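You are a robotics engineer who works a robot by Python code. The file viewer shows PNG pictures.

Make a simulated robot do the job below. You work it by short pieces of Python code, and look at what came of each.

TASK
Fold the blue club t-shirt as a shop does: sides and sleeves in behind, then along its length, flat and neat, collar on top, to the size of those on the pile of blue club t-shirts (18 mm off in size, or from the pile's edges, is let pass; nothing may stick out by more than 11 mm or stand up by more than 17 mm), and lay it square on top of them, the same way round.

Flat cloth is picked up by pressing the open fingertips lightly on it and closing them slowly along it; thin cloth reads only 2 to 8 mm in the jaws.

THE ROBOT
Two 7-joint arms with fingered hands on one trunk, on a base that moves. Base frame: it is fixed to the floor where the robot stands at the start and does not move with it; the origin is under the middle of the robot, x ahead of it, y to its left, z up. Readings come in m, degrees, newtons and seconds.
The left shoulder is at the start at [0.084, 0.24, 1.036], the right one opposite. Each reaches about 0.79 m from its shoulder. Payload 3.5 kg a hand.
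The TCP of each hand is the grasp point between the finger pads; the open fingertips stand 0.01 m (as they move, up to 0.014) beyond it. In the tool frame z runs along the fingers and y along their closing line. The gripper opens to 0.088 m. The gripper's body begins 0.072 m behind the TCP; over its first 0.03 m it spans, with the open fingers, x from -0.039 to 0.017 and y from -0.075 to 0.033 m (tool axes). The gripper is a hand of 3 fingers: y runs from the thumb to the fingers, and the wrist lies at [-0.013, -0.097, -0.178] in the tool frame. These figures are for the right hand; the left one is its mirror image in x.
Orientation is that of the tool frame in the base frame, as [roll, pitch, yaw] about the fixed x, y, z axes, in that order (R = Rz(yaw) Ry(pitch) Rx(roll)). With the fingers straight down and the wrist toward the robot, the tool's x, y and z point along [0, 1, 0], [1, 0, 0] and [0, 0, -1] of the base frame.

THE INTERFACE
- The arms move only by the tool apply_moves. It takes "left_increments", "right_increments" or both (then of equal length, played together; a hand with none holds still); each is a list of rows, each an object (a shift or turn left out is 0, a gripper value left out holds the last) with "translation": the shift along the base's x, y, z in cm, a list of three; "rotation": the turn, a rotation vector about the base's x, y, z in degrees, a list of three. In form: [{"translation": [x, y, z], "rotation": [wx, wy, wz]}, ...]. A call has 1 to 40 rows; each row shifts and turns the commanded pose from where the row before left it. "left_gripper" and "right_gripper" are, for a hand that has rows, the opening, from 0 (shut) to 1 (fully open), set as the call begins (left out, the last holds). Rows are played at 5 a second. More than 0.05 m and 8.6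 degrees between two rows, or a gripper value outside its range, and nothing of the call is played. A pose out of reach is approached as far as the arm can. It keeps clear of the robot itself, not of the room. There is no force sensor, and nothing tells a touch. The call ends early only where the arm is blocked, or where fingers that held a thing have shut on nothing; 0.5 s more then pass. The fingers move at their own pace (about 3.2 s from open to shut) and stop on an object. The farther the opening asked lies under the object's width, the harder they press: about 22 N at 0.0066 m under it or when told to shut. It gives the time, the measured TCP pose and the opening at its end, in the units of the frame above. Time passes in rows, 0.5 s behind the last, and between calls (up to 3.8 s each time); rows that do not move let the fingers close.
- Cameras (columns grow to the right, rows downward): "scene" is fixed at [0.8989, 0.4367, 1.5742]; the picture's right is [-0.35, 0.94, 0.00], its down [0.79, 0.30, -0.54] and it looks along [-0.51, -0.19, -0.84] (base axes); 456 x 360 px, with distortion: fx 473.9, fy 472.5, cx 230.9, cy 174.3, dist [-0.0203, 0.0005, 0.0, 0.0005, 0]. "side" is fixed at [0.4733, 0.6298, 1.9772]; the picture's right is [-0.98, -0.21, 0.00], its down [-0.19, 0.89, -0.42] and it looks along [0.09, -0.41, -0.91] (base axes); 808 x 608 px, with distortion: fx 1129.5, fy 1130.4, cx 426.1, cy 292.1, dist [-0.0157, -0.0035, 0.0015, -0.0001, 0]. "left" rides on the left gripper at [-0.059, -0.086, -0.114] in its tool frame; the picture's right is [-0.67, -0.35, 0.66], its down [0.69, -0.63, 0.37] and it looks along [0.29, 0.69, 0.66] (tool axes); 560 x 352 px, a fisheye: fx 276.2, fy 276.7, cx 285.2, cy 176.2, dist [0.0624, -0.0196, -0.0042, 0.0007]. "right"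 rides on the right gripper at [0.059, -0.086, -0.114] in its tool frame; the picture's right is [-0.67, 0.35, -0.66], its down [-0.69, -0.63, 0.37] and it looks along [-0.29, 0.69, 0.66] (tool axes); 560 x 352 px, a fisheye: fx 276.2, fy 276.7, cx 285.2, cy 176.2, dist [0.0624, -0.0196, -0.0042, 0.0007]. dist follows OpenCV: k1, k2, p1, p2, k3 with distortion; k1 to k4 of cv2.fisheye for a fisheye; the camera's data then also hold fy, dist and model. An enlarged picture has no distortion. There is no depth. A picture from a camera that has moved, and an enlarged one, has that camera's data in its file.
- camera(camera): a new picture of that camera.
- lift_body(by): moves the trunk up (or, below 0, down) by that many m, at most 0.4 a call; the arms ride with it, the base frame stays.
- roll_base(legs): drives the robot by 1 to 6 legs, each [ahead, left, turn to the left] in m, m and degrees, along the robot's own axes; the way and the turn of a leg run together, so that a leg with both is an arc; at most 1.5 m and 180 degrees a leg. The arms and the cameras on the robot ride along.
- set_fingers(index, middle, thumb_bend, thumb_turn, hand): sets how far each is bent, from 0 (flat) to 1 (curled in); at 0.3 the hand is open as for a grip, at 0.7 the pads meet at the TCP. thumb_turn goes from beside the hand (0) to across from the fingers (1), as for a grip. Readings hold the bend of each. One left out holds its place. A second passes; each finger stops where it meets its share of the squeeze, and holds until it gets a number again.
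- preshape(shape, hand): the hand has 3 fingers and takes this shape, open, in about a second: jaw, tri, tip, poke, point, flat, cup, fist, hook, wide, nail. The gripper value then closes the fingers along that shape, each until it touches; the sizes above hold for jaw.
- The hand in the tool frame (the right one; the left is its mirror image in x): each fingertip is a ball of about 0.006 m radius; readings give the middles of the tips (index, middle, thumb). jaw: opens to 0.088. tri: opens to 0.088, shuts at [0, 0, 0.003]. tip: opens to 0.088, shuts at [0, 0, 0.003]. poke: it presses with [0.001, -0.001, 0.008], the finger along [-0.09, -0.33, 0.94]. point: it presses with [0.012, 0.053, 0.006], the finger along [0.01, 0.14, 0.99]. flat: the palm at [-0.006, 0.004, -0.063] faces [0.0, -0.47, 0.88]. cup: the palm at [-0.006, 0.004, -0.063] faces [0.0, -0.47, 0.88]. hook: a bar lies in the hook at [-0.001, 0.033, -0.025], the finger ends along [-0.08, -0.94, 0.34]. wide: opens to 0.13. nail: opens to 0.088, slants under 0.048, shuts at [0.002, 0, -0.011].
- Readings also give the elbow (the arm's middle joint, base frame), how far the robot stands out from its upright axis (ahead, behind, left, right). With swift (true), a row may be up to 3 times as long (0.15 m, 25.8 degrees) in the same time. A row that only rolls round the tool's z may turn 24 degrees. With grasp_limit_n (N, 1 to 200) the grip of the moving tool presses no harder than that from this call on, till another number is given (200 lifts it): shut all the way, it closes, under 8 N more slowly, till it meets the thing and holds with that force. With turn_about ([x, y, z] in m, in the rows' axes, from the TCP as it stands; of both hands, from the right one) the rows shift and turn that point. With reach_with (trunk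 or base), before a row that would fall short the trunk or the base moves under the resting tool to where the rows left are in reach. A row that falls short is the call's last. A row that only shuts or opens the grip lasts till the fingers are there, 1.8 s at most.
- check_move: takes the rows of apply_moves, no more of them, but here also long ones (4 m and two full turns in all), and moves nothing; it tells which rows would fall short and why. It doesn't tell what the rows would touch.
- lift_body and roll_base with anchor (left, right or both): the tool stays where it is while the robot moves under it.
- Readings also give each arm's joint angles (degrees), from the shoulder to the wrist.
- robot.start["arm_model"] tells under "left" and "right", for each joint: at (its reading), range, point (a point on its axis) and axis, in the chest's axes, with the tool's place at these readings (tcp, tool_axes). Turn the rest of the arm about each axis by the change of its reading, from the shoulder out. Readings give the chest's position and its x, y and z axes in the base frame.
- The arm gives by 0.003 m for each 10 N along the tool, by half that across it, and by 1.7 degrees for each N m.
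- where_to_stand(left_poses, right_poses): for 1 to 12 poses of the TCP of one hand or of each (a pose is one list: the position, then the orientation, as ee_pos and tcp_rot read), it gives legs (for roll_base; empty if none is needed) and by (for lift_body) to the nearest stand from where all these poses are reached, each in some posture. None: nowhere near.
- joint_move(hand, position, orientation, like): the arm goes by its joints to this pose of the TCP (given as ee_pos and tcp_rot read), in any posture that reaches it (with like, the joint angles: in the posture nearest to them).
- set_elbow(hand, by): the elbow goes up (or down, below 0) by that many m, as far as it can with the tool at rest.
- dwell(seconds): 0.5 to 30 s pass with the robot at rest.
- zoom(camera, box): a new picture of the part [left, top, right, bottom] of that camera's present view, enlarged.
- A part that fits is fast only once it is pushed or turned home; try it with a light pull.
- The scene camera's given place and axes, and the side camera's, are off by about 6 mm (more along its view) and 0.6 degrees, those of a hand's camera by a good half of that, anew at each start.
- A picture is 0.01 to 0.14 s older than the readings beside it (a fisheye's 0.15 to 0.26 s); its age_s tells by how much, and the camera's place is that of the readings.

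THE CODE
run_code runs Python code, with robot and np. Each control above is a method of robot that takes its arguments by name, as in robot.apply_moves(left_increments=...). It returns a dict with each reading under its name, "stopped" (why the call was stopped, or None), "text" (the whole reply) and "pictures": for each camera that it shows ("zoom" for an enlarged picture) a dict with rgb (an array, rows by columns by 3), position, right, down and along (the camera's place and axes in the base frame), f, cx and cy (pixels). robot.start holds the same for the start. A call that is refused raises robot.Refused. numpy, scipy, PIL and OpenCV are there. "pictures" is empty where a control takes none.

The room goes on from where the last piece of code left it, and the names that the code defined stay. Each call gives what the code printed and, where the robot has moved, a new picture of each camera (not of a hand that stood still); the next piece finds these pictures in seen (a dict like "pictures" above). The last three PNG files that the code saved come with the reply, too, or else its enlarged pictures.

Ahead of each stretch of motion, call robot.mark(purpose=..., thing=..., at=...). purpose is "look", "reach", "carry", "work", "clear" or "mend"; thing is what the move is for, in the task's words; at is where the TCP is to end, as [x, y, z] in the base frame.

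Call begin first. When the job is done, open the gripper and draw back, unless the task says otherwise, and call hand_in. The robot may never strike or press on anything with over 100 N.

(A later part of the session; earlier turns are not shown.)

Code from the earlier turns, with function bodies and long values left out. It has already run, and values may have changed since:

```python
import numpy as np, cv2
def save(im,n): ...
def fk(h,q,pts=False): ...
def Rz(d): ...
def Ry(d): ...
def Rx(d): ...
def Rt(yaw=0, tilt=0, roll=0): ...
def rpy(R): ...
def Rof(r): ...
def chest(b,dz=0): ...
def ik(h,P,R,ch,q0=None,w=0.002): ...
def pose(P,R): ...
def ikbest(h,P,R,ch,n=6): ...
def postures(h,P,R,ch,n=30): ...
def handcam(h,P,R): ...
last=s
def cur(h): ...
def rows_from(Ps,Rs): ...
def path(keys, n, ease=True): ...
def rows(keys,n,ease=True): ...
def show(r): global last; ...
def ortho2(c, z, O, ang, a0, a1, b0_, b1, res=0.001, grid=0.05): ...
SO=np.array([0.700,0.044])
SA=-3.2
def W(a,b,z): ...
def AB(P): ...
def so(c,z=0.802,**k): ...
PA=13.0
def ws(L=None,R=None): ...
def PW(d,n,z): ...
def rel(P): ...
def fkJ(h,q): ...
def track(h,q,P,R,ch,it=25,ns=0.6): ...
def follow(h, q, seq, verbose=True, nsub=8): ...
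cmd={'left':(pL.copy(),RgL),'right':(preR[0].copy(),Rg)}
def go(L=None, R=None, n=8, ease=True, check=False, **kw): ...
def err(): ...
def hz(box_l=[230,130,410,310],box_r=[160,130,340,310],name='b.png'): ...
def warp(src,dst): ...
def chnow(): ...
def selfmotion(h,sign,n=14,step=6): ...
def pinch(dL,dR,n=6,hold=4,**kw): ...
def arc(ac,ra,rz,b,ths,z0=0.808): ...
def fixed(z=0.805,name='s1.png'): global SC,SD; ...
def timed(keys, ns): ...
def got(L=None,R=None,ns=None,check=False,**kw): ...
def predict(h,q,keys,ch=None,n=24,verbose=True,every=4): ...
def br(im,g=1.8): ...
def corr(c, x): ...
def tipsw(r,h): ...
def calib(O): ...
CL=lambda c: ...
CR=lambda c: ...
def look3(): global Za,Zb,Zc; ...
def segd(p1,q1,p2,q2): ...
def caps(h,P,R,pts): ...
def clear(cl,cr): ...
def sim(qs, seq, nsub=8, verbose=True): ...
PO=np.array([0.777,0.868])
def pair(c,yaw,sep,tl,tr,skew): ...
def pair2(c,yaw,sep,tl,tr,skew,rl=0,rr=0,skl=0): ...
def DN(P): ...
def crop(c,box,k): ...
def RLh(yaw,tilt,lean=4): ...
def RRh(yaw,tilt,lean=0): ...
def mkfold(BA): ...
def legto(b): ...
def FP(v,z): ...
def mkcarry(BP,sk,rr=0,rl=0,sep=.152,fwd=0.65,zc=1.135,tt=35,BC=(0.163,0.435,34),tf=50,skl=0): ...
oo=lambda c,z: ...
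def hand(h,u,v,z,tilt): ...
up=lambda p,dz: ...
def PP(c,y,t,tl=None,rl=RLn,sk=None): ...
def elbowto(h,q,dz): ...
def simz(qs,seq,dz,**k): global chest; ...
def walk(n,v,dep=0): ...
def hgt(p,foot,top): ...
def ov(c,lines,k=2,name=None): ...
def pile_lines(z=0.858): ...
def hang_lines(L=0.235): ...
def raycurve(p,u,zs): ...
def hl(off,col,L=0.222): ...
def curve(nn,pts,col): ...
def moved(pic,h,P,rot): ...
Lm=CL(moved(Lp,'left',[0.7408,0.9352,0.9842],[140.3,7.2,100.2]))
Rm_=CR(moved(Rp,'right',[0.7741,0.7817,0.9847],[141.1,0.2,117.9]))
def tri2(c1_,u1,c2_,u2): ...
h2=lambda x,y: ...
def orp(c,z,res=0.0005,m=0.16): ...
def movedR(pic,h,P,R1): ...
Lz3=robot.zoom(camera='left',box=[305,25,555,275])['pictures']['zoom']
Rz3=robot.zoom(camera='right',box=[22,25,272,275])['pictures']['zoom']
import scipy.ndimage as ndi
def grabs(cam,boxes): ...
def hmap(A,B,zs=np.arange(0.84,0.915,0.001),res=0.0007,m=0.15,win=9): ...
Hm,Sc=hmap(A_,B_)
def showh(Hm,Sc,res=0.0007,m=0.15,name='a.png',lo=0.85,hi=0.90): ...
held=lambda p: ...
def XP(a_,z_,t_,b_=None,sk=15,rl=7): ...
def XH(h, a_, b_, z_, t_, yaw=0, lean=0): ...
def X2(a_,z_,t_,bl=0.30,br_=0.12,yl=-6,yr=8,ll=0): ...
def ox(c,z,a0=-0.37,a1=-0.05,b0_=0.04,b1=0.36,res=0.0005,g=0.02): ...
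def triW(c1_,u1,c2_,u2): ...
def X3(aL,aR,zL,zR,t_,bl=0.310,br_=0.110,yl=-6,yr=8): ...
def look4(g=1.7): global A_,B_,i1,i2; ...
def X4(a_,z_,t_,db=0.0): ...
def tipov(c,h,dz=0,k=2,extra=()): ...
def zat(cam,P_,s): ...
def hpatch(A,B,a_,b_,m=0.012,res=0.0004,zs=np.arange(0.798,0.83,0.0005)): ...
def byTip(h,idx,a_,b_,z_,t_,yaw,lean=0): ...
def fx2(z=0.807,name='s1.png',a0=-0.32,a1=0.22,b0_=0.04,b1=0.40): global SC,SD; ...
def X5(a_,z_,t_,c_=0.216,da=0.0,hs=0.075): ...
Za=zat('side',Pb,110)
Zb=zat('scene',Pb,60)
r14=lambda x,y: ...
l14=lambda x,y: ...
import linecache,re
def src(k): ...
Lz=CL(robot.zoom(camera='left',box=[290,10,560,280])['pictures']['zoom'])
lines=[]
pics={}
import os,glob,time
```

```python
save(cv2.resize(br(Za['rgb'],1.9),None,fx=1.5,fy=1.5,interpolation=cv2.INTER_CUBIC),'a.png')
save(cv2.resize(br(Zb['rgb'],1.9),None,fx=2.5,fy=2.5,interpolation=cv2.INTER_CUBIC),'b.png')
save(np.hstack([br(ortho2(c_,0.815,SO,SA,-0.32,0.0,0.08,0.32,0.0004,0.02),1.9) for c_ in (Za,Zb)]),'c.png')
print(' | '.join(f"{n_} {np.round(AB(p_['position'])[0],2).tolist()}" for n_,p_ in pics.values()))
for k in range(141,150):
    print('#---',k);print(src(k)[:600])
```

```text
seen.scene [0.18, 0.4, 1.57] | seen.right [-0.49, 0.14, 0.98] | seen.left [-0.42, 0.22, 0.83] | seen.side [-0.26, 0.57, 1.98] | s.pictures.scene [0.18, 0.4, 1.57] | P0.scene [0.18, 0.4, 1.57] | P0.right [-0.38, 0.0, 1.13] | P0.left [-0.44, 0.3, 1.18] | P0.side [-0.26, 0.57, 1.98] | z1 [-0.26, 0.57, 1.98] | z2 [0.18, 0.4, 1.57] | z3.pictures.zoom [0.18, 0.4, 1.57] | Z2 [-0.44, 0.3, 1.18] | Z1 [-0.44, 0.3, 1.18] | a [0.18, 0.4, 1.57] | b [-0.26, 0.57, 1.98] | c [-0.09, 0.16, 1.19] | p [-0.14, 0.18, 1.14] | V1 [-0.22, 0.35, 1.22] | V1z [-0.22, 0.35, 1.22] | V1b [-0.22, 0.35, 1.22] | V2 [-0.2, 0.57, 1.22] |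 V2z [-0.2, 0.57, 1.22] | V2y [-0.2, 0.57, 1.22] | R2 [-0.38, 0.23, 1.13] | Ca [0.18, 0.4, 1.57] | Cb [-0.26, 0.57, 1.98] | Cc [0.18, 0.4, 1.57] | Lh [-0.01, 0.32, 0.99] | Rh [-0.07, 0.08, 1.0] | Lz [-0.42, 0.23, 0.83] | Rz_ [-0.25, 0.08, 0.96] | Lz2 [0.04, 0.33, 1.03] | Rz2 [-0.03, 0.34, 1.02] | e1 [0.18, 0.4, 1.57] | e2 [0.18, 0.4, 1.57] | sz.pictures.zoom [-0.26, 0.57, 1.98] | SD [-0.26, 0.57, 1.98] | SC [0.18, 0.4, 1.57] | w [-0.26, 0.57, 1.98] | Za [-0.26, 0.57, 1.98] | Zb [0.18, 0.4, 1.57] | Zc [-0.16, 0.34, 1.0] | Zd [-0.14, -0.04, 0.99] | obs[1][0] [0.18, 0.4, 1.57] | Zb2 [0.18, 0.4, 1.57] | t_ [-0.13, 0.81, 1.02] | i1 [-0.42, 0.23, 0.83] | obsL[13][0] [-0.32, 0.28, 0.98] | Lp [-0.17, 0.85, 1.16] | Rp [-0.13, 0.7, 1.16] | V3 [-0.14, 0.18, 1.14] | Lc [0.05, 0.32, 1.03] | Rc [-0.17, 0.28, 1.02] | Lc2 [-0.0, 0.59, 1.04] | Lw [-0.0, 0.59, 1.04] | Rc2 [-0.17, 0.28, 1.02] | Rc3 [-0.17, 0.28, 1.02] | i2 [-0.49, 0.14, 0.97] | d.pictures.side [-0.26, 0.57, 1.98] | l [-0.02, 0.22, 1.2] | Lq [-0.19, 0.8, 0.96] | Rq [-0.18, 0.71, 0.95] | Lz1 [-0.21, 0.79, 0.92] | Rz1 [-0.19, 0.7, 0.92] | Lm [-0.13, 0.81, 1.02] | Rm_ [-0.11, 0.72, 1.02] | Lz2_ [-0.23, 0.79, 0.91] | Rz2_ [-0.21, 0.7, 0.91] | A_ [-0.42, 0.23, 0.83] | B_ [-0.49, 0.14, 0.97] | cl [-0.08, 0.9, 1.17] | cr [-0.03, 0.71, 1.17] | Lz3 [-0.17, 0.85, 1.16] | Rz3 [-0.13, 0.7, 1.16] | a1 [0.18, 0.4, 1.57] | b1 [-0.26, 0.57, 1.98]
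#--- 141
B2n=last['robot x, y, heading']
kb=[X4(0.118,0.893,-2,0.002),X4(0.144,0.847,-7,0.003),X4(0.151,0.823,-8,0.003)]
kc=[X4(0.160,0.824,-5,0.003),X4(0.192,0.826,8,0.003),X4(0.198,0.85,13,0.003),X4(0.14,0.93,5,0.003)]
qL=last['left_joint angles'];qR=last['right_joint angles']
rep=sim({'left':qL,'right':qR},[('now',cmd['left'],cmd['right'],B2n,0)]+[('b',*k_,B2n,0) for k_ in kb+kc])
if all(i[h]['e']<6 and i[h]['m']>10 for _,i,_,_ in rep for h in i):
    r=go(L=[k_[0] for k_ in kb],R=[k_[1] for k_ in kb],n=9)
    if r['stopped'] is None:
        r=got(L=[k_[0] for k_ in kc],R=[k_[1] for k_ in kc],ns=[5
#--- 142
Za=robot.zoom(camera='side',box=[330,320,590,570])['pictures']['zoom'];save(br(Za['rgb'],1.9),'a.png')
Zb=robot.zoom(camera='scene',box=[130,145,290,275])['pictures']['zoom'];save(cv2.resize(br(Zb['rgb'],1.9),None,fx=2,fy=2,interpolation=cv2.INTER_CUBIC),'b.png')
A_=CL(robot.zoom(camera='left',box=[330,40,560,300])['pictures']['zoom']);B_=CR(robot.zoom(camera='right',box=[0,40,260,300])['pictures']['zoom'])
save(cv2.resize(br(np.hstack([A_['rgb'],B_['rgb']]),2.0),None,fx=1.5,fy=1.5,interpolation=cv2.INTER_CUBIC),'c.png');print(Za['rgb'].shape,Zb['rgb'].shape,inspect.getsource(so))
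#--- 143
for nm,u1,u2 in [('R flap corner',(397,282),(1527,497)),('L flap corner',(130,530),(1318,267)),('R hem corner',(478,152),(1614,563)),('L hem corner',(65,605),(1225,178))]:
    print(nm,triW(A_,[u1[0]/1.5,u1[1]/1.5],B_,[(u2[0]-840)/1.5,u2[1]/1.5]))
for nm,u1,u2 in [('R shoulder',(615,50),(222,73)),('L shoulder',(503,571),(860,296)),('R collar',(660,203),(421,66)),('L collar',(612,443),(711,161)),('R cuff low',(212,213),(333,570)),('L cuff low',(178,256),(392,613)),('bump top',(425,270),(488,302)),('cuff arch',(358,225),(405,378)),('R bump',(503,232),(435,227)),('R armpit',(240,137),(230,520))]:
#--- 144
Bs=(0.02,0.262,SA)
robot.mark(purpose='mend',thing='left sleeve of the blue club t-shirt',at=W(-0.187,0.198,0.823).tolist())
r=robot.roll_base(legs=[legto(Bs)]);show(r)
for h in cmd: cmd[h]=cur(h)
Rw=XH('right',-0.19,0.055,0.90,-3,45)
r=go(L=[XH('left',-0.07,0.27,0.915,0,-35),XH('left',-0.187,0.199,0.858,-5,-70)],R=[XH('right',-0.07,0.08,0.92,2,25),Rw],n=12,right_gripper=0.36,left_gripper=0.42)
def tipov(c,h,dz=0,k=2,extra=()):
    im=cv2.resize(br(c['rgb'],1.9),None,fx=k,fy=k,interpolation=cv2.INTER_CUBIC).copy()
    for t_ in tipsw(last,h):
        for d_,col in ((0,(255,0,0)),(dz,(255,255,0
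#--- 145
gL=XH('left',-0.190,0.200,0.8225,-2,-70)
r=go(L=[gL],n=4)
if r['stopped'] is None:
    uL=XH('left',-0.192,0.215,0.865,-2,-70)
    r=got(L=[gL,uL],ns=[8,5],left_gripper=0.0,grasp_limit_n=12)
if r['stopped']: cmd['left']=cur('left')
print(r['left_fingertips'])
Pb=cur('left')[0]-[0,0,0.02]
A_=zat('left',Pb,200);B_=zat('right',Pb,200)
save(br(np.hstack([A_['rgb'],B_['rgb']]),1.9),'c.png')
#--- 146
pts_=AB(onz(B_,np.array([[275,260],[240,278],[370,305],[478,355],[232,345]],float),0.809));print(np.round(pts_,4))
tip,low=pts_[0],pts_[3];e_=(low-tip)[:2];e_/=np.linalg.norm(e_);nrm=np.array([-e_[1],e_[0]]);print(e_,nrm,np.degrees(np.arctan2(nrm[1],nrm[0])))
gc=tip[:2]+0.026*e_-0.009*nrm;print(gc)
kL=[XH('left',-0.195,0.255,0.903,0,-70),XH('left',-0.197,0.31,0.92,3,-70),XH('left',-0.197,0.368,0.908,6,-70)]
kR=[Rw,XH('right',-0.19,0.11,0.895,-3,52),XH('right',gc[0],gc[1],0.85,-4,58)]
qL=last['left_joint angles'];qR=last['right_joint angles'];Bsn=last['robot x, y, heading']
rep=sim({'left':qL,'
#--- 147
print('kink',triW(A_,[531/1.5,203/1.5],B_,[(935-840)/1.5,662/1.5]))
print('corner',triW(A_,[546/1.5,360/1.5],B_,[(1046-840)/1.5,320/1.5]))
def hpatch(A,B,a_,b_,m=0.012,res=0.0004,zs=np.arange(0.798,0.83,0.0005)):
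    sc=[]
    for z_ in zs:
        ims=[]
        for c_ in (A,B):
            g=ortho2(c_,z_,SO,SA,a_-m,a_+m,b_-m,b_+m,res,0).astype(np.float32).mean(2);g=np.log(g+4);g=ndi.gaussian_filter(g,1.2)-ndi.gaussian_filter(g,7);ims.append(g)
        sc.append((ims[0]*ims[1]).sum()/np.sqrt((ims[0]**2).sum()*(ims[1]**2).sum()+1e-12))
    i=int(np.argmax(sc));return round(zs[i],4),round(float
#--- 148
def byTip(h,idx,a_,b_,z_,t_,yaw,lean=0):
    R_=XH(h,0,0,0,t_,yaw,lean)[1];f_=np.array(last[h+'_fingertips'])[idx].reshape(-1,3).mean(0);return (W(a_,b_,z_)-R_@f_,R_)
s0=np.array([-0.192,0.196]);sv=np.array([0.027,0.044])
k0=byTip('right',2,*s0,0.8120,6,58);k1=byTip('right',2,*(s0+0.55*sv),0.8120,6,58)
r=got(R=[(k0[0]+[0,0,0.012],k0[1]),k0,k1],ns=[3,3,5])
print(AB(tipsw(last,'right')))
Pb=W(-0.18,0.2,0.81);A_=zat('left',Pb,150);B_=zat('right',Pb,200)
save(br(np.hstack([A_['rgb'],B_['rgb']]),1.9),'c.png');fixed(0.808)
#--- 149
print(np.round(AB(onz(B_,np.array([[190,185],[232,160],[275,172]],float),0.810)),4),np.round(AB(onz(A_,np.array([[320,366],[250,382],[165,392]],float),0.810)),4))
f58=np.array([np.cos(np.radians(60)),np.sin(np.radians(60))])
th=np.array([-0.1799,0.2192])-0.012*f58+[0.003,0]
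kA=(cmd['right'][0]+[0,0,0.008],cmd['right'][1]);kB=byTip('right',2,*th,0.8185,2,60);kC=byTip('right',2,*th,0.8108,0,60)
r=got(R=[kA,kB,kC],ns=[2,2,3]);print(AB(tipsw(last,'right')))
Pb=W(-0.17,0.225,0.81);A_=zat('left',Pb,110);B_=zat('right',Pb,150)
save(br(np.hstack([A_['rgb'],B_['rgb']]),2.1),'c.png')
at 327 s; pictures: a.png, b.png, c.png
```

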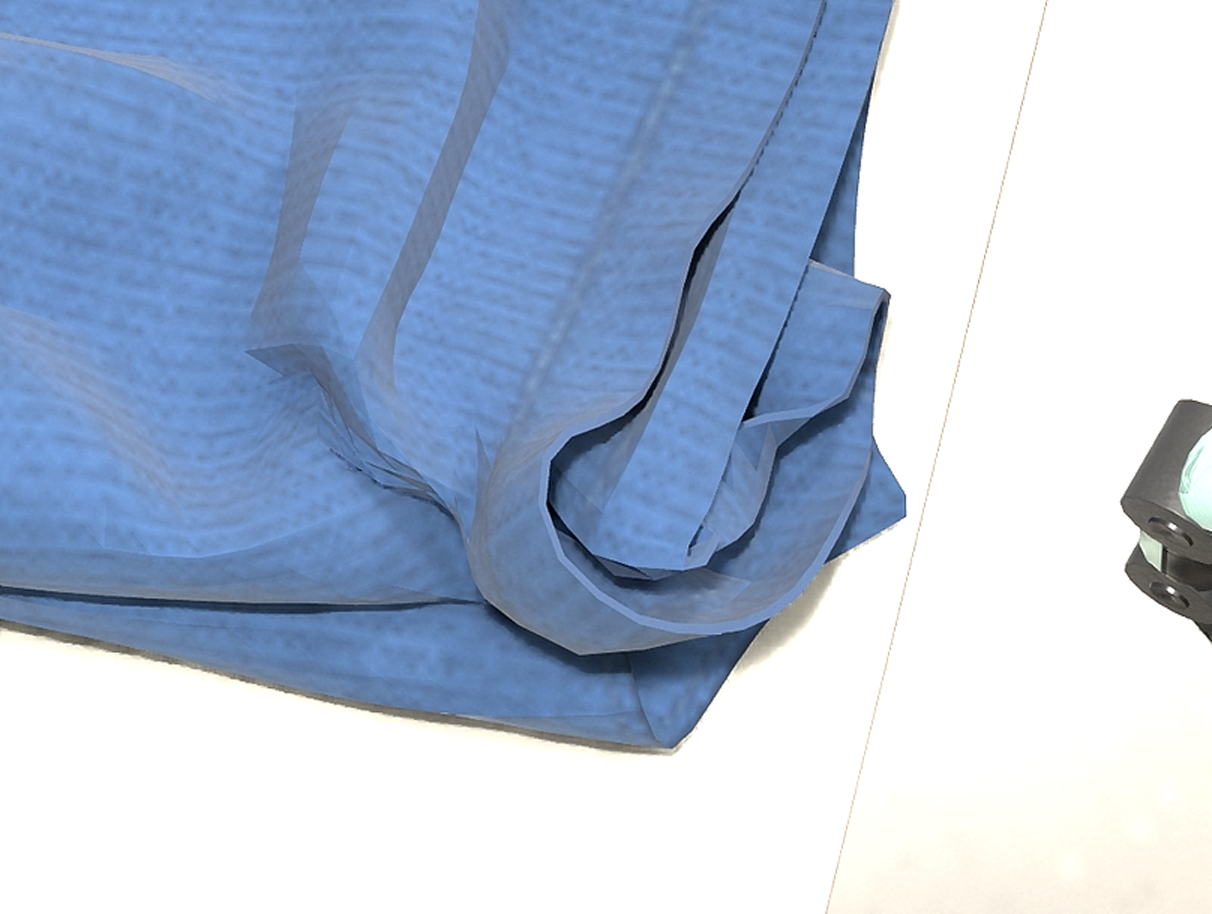

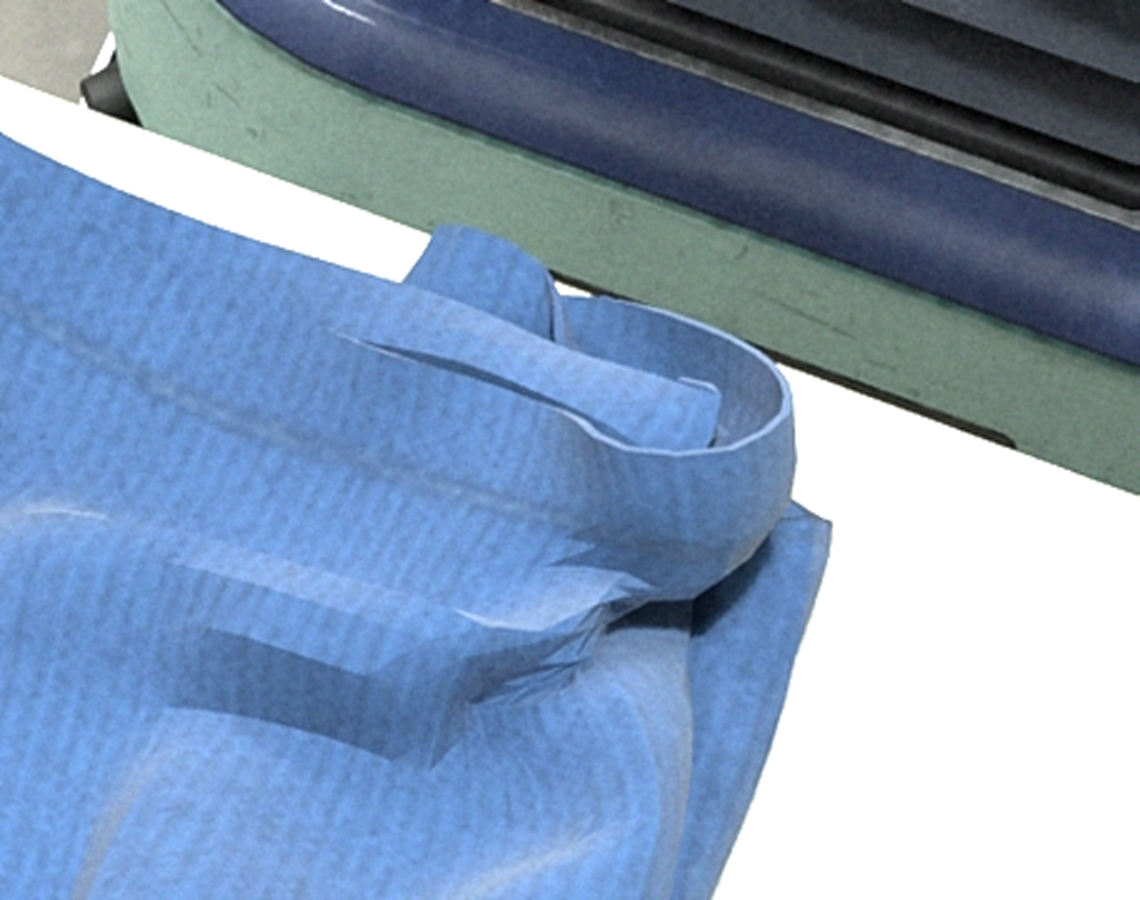

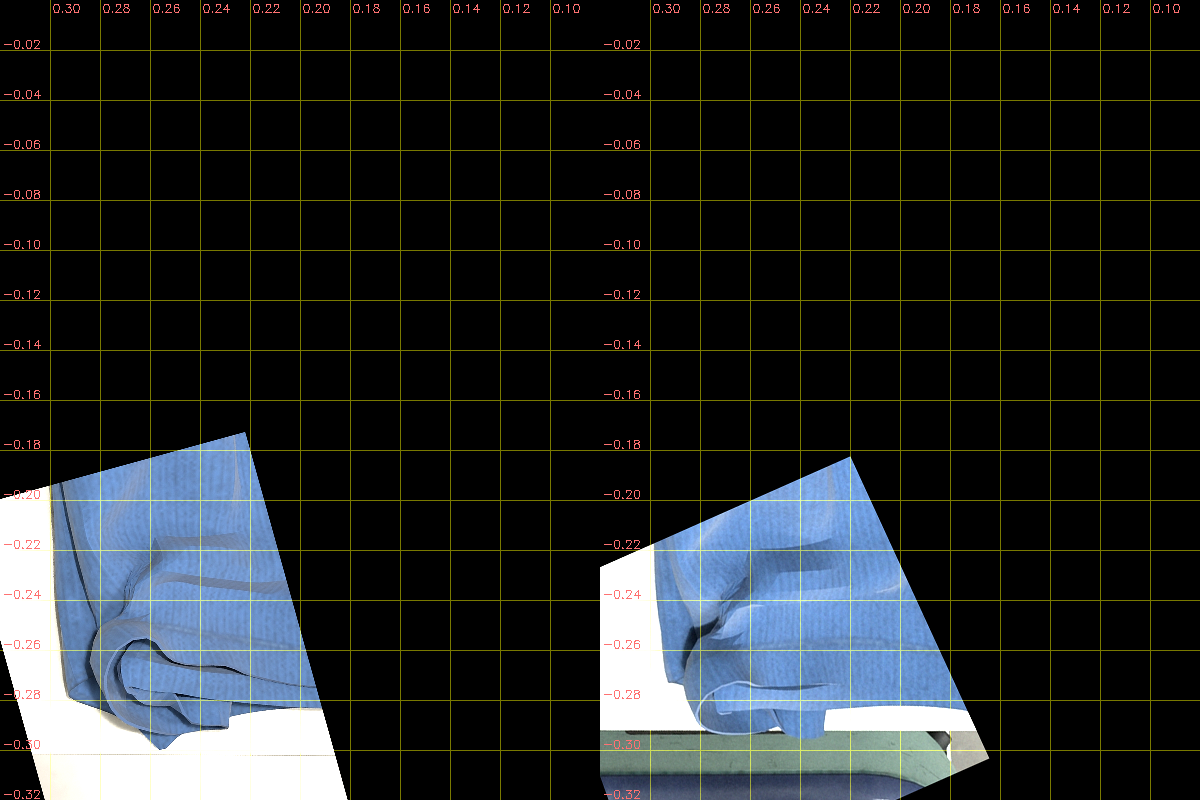

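```python
import matplotlib
matplotlib.use('Agg')
import matplotlib.pyplot as plt
Hh,Sc=hmap(Lm,Rm_)
fig,ax=plt.subplots(1,2,figsize=(14,7))
m_=ax[0].imshow(np.where(Sc>0.35,Hh,np.nan),extent=[0.15,-0.15,-0.15,0.15],cmap='turbo',vmin=0.85,vmax=0.90);plt.colorbar(m_,ax=ax[0])
ax[1].imshow(br(ortho2(Lm,0.876,PO,PA,-0.15,0.15,-0.15,0.15,0.0007,0)),extent=[0.15,-0.15,-0.15,0.15])
plt.tight_layout();plt.savefig('a.png',dpi=85)
```

```text
Traceback (most recent call last):
  File "code181", line 1, in <module>
    import matplotlib
ModuleNotFoundError: No module named 'matplotlib'
at 327 s; pictures: none, as the robot has not moved
```

```python
def cmap(H,S,lo,hi,th=0.35):
    im=cv2.applyColorMap(np.clip((H-lo)/(hi-lo)*255,0,255).astype(np.uint8),cv2.COLORMAP_TURBO)[...,::-1].copy();im[S<th]=40
    im=cv2.resize(im,None,fx=1.6,fy=1.6,interpolation=cv2.INTER_NEAREST)
    for i in range(15,H.shape[0],26):
        for j in range(8,H.shape[1]-10,26):
            if S[i,j]>th: cv2.putText(im,f'{(H[i,j]-0.8)*1000:.0f}',(int(j*1.6)-8,int(i*1.6)+4),0,0.42,(0,0,0),1)
    return im
Hh,Sc=hmap(Lm,Rm_)
im=cmap(Hh,Sc,0.85,0.90)
o_=cv2.resize(br(ortho2(Lm,0.876,PO,PA,-0.15,0.15,-0.15,0.15,0.0007,0)),im.shape[1::-1])
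save(np.hstack([im,o_]),'a.png')
```

```text
at 327 s; pictures: a.png
```

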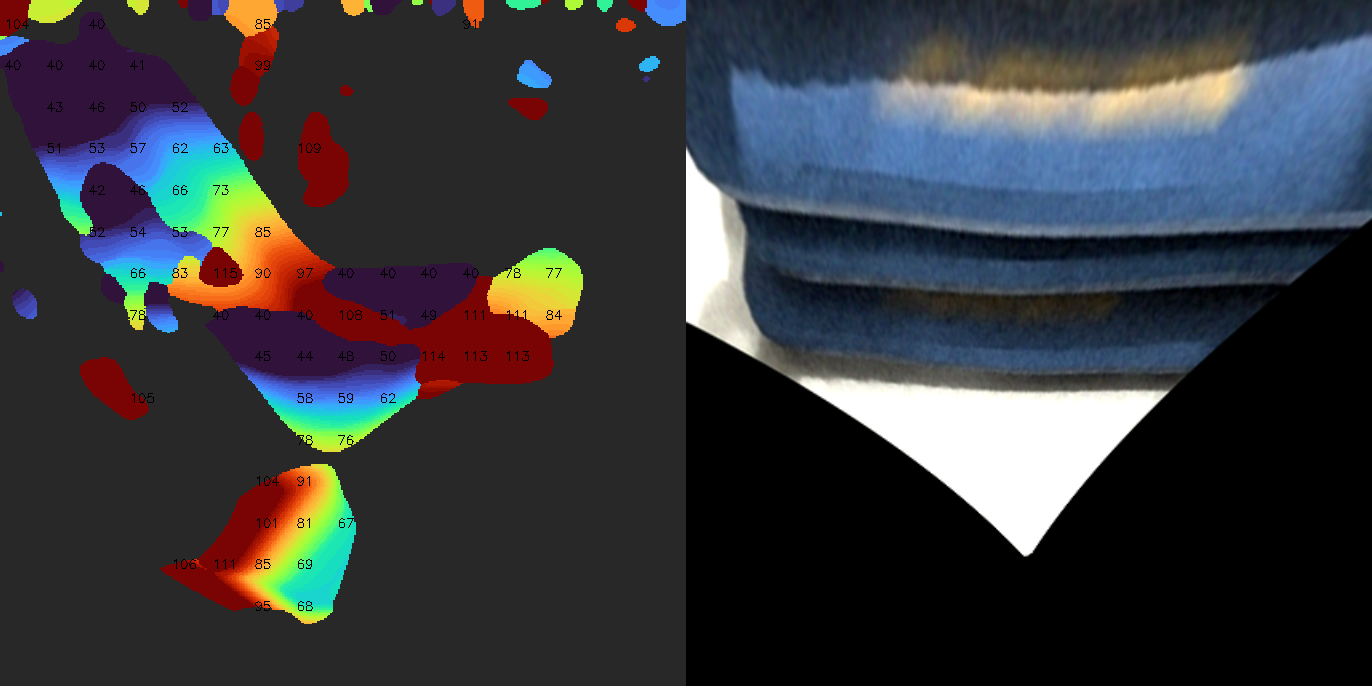

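```python
Hh,Sc=hmap(Lz3,Rz3)
im=cmap(Hh,Sc,0.85,0.90)
o_=cv2.resize(br(ortho2(Lz3,0.876,PO,PA,-0.15,0.15,-0.15,0.15,0.0007,0)),im.shape[1::-1])
save(np.hstack([im,o_]),'a.png')
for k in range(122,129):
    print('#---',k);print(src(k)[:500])
```

```text
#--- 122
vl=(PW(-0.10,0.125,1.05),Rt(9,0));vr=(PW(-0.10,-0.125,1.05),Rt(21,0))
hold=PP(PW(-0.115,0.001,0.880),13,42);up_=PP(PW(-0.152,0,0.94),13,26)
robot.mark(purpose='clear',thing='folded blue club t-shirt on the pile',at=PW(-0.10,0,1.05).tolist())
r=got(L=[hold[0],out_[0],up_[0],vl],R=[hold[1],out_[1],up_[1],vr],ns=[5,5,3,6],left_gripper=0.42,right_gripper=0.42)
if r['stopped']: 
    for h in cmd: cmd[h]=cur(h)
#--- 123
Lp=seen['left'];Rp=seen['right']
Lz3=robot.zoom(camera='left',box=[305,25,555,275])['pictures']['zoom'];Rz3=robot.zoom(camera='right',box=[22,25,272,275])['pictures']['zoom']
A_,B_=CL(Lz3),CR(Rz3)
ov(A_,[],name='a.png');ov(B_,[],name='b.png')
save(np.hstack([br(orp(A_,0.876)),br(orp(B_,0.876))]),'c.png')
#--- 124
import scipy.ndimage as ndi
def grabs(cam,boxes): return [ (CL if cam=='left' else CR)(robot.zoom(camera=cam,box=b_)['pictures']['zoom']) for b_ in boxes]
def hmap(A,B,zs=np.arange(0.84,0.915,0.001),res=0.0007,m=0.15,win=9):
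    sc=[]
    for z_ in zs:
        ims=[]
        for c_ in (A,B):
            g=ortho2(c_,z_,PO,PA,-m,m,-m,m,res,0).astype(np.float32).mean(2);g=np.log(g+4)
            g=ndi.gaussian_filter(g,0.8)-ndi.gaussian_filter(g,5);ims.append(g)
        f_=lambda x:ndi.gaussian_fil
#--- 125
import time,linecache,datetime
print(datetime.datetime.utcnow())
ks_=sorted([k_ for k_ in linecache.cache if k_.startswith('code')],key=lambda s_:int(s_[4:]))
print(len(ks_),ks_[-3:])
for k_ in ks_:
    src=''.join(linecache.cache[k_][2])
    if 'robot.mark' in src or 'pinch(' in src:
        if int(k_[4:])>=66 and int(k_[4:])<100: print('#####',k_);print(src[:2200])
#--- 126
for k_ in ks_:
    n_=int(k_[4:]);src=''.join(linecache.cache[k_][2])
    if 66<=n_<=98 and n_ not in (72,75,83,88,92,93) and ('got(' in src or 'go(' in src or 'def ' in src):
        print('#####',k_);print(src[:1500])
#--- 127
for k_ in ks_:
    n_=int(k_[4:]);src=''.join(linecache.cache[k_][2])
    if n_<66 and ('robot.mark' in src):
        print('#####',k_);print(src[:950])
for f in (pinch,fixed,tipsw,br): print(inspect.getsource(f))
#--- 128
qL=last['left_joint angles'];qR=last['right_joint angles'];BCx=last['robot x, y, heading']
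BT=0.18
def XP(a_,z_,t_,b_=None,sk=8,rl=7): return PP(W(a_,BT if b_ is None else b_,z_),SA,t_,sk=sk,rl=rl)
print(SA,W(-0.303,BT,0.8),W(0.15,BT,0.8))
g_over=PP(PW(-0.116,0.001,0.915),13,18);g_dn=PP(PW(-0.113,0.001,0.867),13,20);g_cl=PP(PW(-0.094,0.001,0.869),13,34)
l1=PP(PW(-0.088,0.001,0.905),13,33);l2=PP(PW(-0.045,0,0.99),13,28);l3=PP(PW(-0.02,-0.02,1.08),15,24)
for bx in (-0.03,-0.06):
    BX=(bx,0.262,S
at 327 s; pictures: a.png
```

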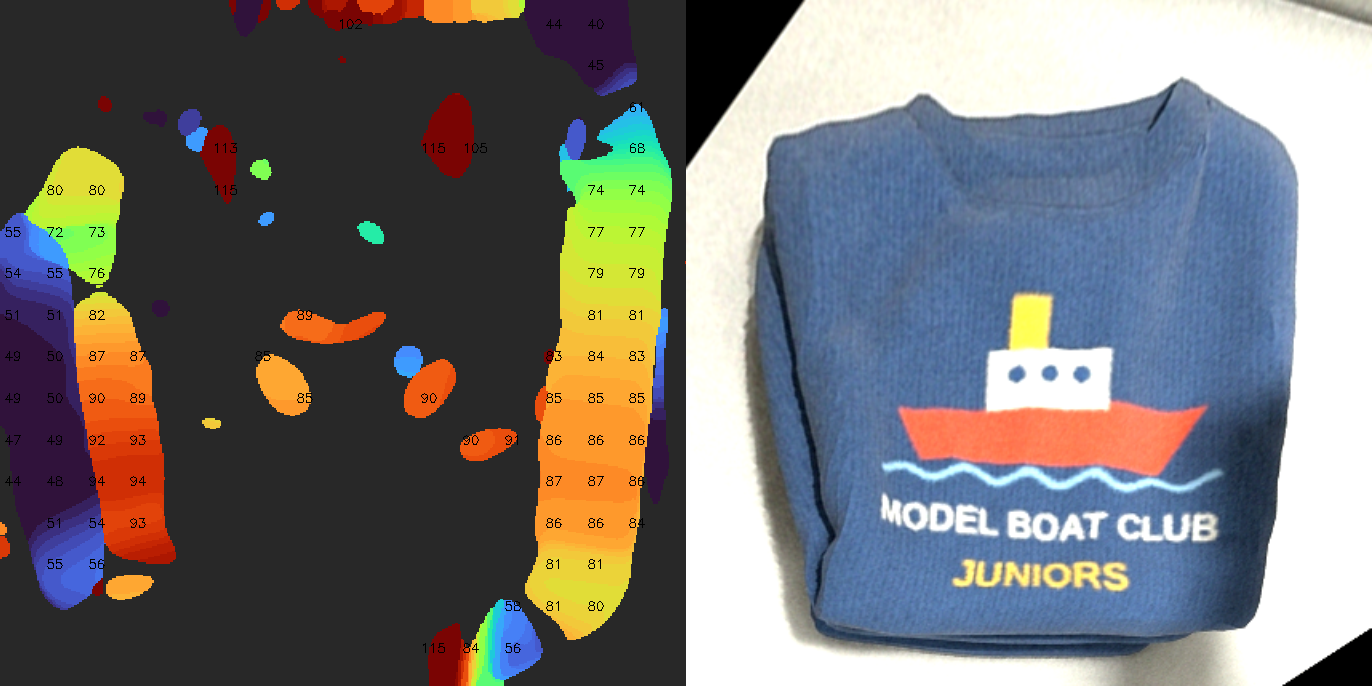

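```python
Hh,Sc=hmap(CL(Lz3),CR(Rz3))
im=cmap(Hh,Sc,0.85,0.90,0.25)
o_=cv2.resize(br(ortho2(CL(Lz3),0.876,PO,PA,-0.15,0.15,-0.15,0.15,0.0007,0)),im.shape[1::-1])
save(np.hstack([im,o_]),'a.png')
```

```text
at 327 s; pictures: a.png
```

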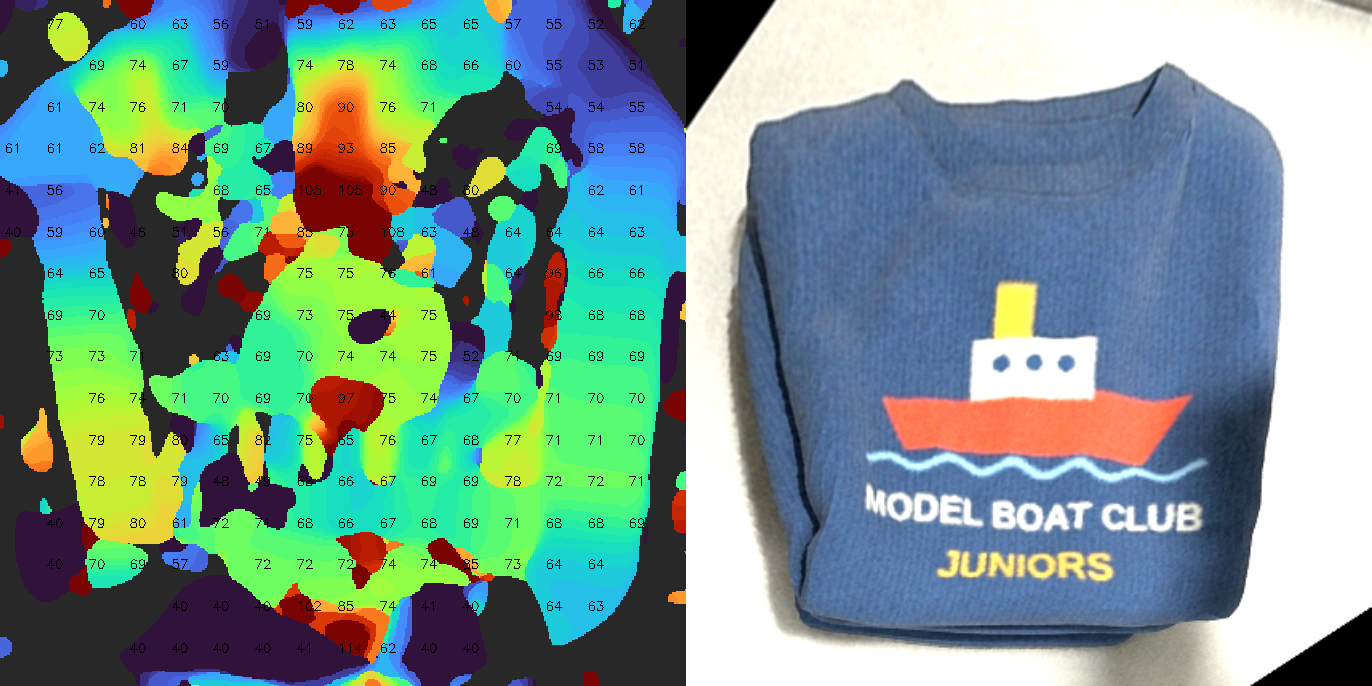

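```python
ims=[robot.zoom(camera='left',box=[390,70,510,190])['pictures']['zoom'] for _ in range(6)]
av=np.mean([p_['rgb'].astype(float) for p_ in ims],0)
g_=np.clip(255*(av/90.)**0.55,0,255).astype(np.uint8)
M_=cv2.getRotationMatrix2D((280,280),-38,1.0);g_=cv2.warpAffine(g_,M_,(560,560))
save(cv2.resize(g_,None,fx=2,fy=2,interpolation=cv2.INTER_CUBIC),'a.png')
```

```text
at 327 s; pictures: a.png
```

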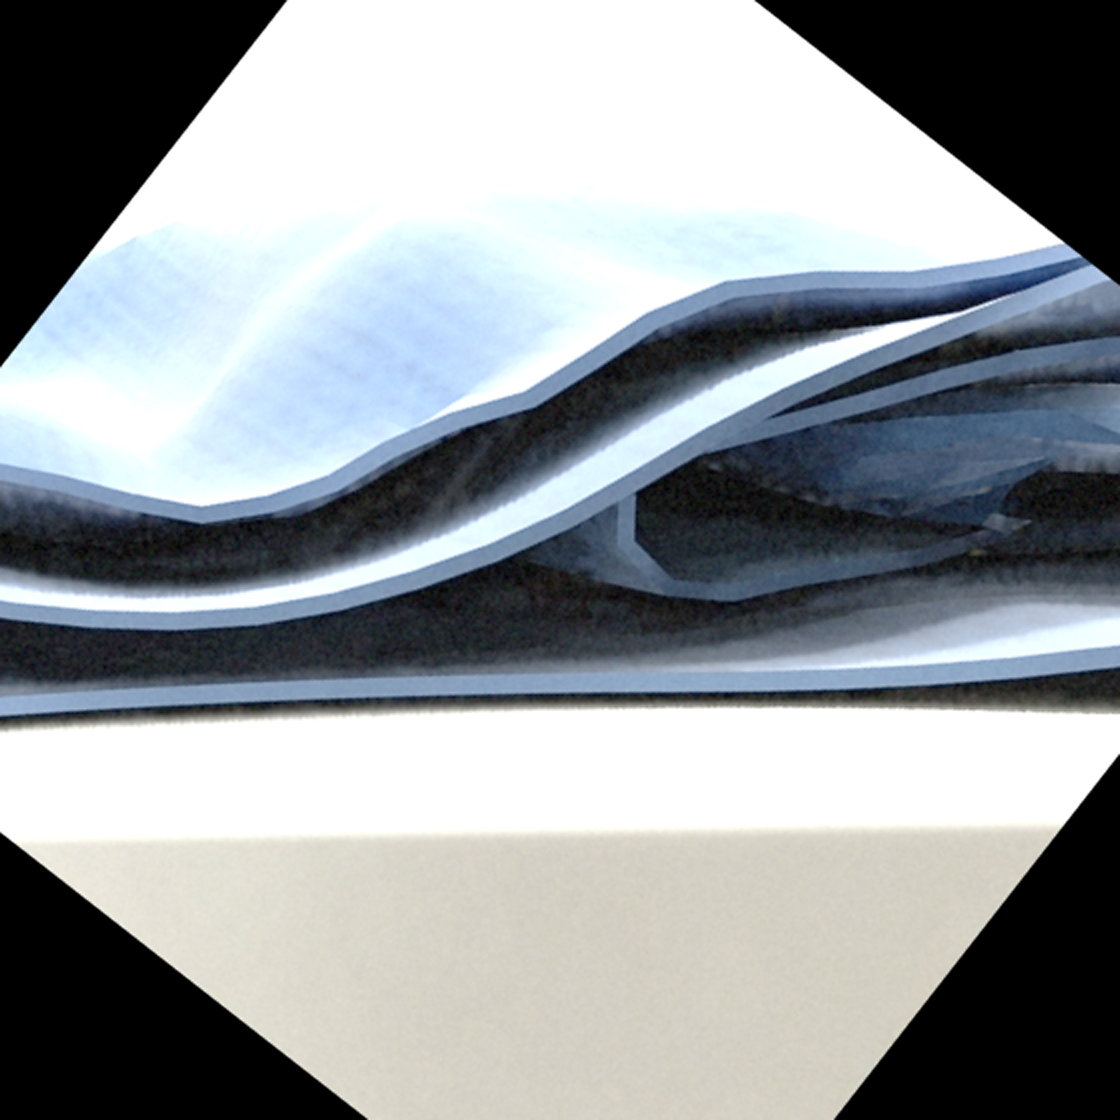

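```python
B5=last['robot x, y, heading'];qL=last['left_joint angles'];qR=last['right_joint angles']
R0=cmd['right']
kL=[XH('left',-0.279,0.273,0.834,50,-4),XH('left',-0.305,0.273,0.838,44,-4),XH('left',-0.305,0.276,0.872,30,-4),XH('left',-0.262,0.285,0.905,14,-6)]
kR=[R0,XH('right',-0.352,0.122,0.888,14,16),XH('right',-0.315,0.118,0.90,14,14),XH('right',-0.262,0.112,0.905,14,10)]
rep=sim({'left':qL,'right':qR},[('now',cmd['left'],cmd['right'],B5,0)]+[('k',l_,r_,B5,0) for l_,r_ in zip(kL,kR)])
if all(c_>0.010 and i[h]['e']<6 and i[h]['m']>6 for _,i,c_,_ in rep for h in i):
    robot.mark(purpose='reach',thing='folded blue club t-shirt, to press it flat',at=W(-0.262,0.198,0.905).tolist())
    r=got(L=kL,R=kR,ns=[3,3,3,5],left_gripper=0.22,right_gripper=0.22)
    fx2(0.82,a0=-0.37,a1=0.0)
    A_=CL(robot.zoom(camera='left',box=[280,20,560,300])['pictures']['zoom']);B_=CR(robot.zoom(camera='right',box=[20,20,300,300])['pictures']['zoom'])
    save(cv2.resize(br(np.hstack([A_['rgb'],B_['rgb']]),2.0),None,fx=1.5,fy=1.5,interpolation=cv2.INTER_CUBIC),'c.png')
```

```text
now       gap 81 l [93, 52, -104, 111, 9, -98, 152] e0 m20 el[0.21, 0.61, 1.02] zmin1.02 | r [95, 55, -72, 122, 64, -84, 102] e0 m22 el[0.16, -0.14, 1.05] zmin1.05
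k         gap 79 l [94, 53, -103, 113, 12, -96, 150] e0 m20 el[0.2, 0.61, 1.03] zmin1.02 | r [95, 55, -72, 122, 64, -84, 102] e0 m22 el[0.16, -0.14, 1.05] zmin1.05
k         gap 81 l [96, 55, -102, 120, 20, -97, 147] e0 m22 el[0.2, 0.62, 1.04] zmin1.03 | r [96, 54, -73, 120, 65, -87, 105] e0 m22 el[0.16, -0.14, 1.05] zmin1.05
k         gap 48 l [107, 61, -100, 121, 39, -84, 134] e0 m22 el[0.19, 0.63, 1.1] zmin1.05 | r [97, 52, -72, 112, 67, -84, 100] e0 m25 el[0.17, -0.13, 1.06] zmin1.05
k         gap 35 l [118, 61, -102, 105, 66, -61, 102] e0 m24 el[0.19, 0.61, 1.14] zmin1.11 | r [98, 49, -72, 99, 67, -80, 94] e0 m34 el[0.18, -0.11, 1.06] zmin1.06
t 330.4 stopped None
left [0.4544, 0.343, 0.9055] [166.2, -0.3, 80.6] w 0.0194 bend [0.61, 0.61, 0.61, 1.0] q [117.9, 61.6, -100.4, 105.3, 67.2, -61.8, 101.0] el [0.18, 0.615, 1.144]
right [0.4449, 0.1703, 0.9056] [166.0, 0.2, 96.8] w 0.0217 bend [0.61, 0.61, 0.6, 1.0] q [98.5, 48.6, -70.7, 99.6, 67.6, -82.2, 94.7] el [0.176, -0.115, 1.055]
base [-0.2031, 0.254, -3.4] chest [-0.1433, 0.25, 1.0399] trunk [-0.126, 0.328]
  left ab [-0.2619  0.2848  0.9055] meas-cmd mm [ 0.1 -0.2  0.5] rot [ 0.3  0.1 -0.2] tips z [0.9068 0.9057 0.8992]
  right ab [-0.2618  0.1119  0.9056] meas-cmd mm [ 0.2 -0.2  0.6] rot [-0.2 -0.   0. ] tips z [0.9062 0.9069 0.9003]
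at 330 s; pictures: scene, right, left, side, s1.png, c.png
```

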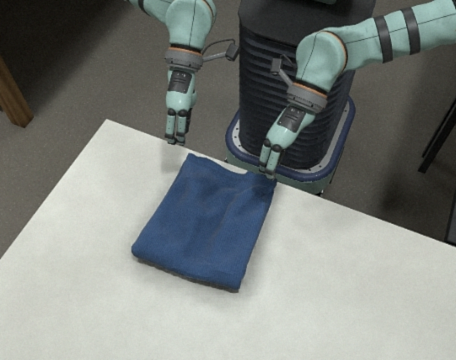

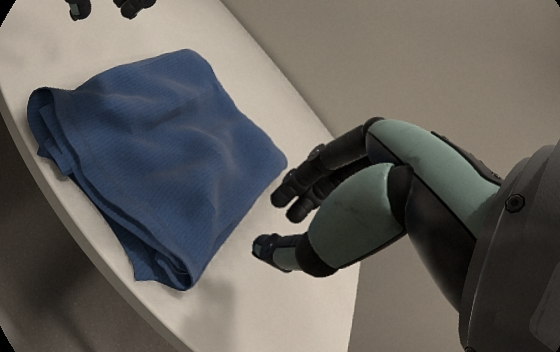

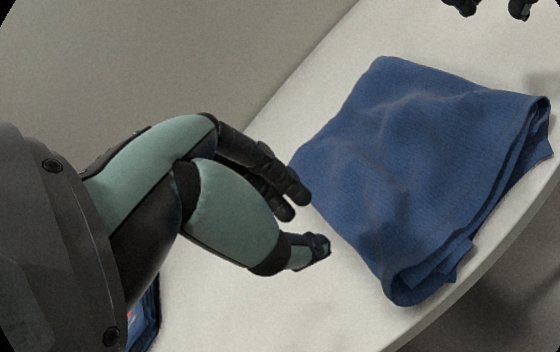

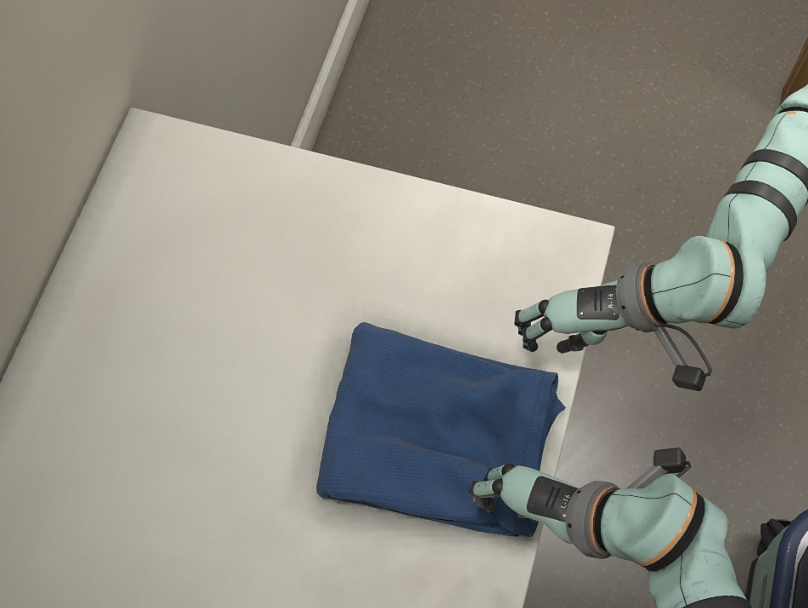

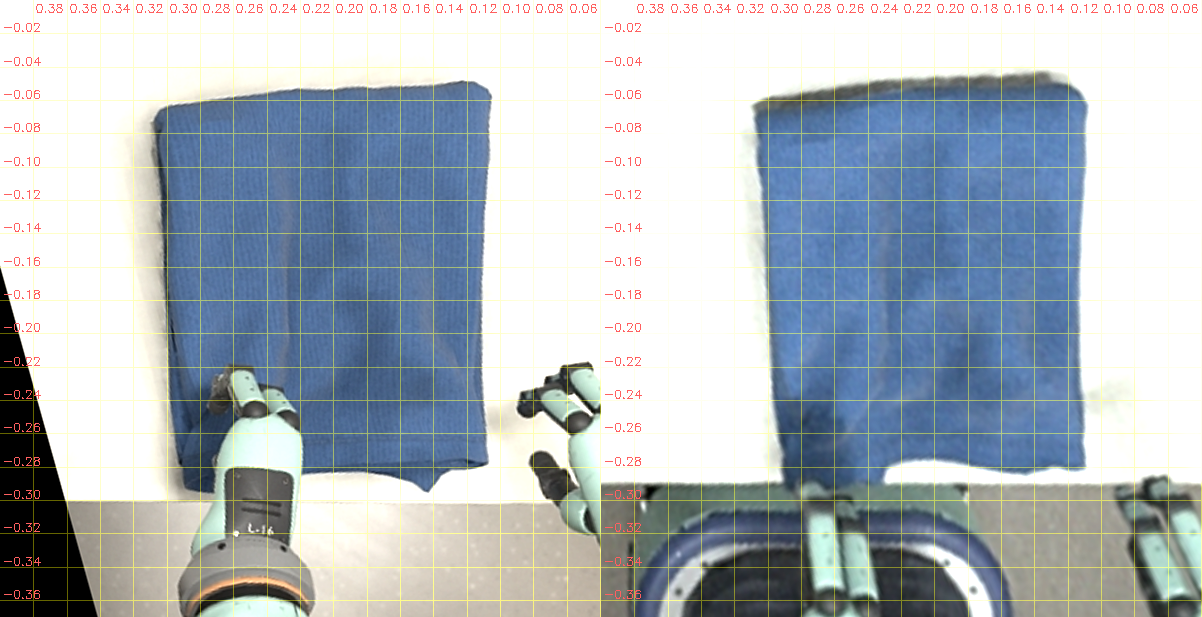

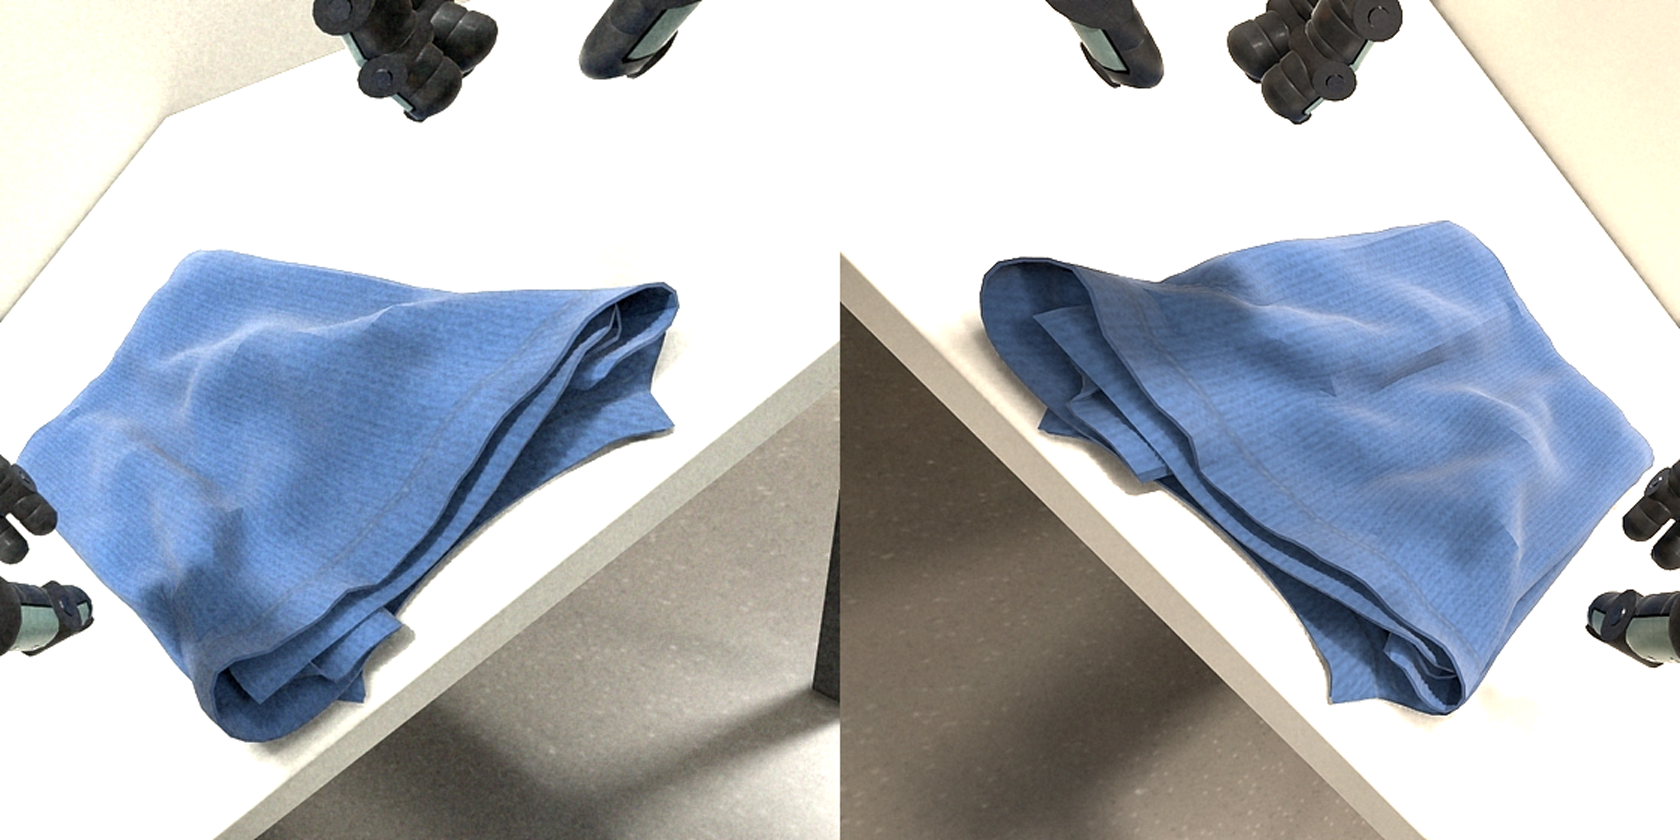

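```python
show(last)
def zavg(cam,box,n=4):
    ps=[robot.zoom(camera=cam,box=box)['pictures']['zoom'] for _ in range(n)]
    p_=dict(ps[0]);p_['rgb']=np.clip(np.mean([q_['rgb'].astype(float) for q_ in ps],0)*2.0,0,255).astype(np.uint8)
    return {'left':CL,'right':CR}.get(cam,lambda x:x)(p_)
def hmapW(A,B,O,ang,box,zs,res=0.0006,win=9,s1=0.8,s2=4):
    sc=[]
    for z_ in zs:
        ims=[];ok=1
        for c_ in (A,B):
            g=ortho2(c_,z_,O,ang,*box,res,0).astype(np.float32).mean(2);ok=ok*ndi.minimum_filter(((g>3)&(g<235)).astype(np.float32),7);g=np.log(g+4)
            g=ndi.gaussian_filter(g,s1)-ndi.gaussian_filter(g,s2);ims.append(np.clip(g,-0.05,0.05))
        ims=[g*ok for g in ims];f_=lambda x:ndi.gaussian_filter(x,win)
        sc.append(f_(ims[0]*ims[1])/np.sqrt(f_(ims[0]**2)*f_(ims[1]**2)+1e-10))
    sc=np.array(sc);return zs[sc.argmax(0)],sc.max(0)
SL=zavg('left',[290,40,560,310]);SR=zavg('right',[20,30,290,300])
bx=(-0.31,-0.04,0.09,0.32)
Hh,Sc=hmapW(SL,SR,SO,SA,bx,np.arange(0.80,0.86,0.001))
im=cmap(Hh,Sc,0.80,0.85,0.25)
o_=cv2.resize(ortho2(SL,0.825,SO,SA,*bx,0.0006,0.02),im.shape[1::-1])
save(np.hstack([im,o_]),'a.png')
```

```text
t 330.4 stopped None
left [0.4544, 0.343, 0.9055] [166.2, -0.3, 80.6] w 0.0194 bend [0.61, 0.61, 0.61, 1.0] q [117.9, 61.6, -100.4, 105.3, 67.2, -61.8, 101.0] el [0.18, 0.615, 1.144]
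right [0.4449, 0.1703, 0.9056] [166.0, 0.2, 96.8] w 0.0217 bend [0.61, 0.61, 0.6, 1.0] q [98.5, 48.6, -70.7, 99.6, 67.6, -82.2, 94.7] el [0.176, -0.115, 1.055]
base [-0.2031, 0.254, -3.4] chest [-0.1433, 0.25, 1.0399] trunk [-0.126, 0.328]
at 330 s; pictures: a.png
```

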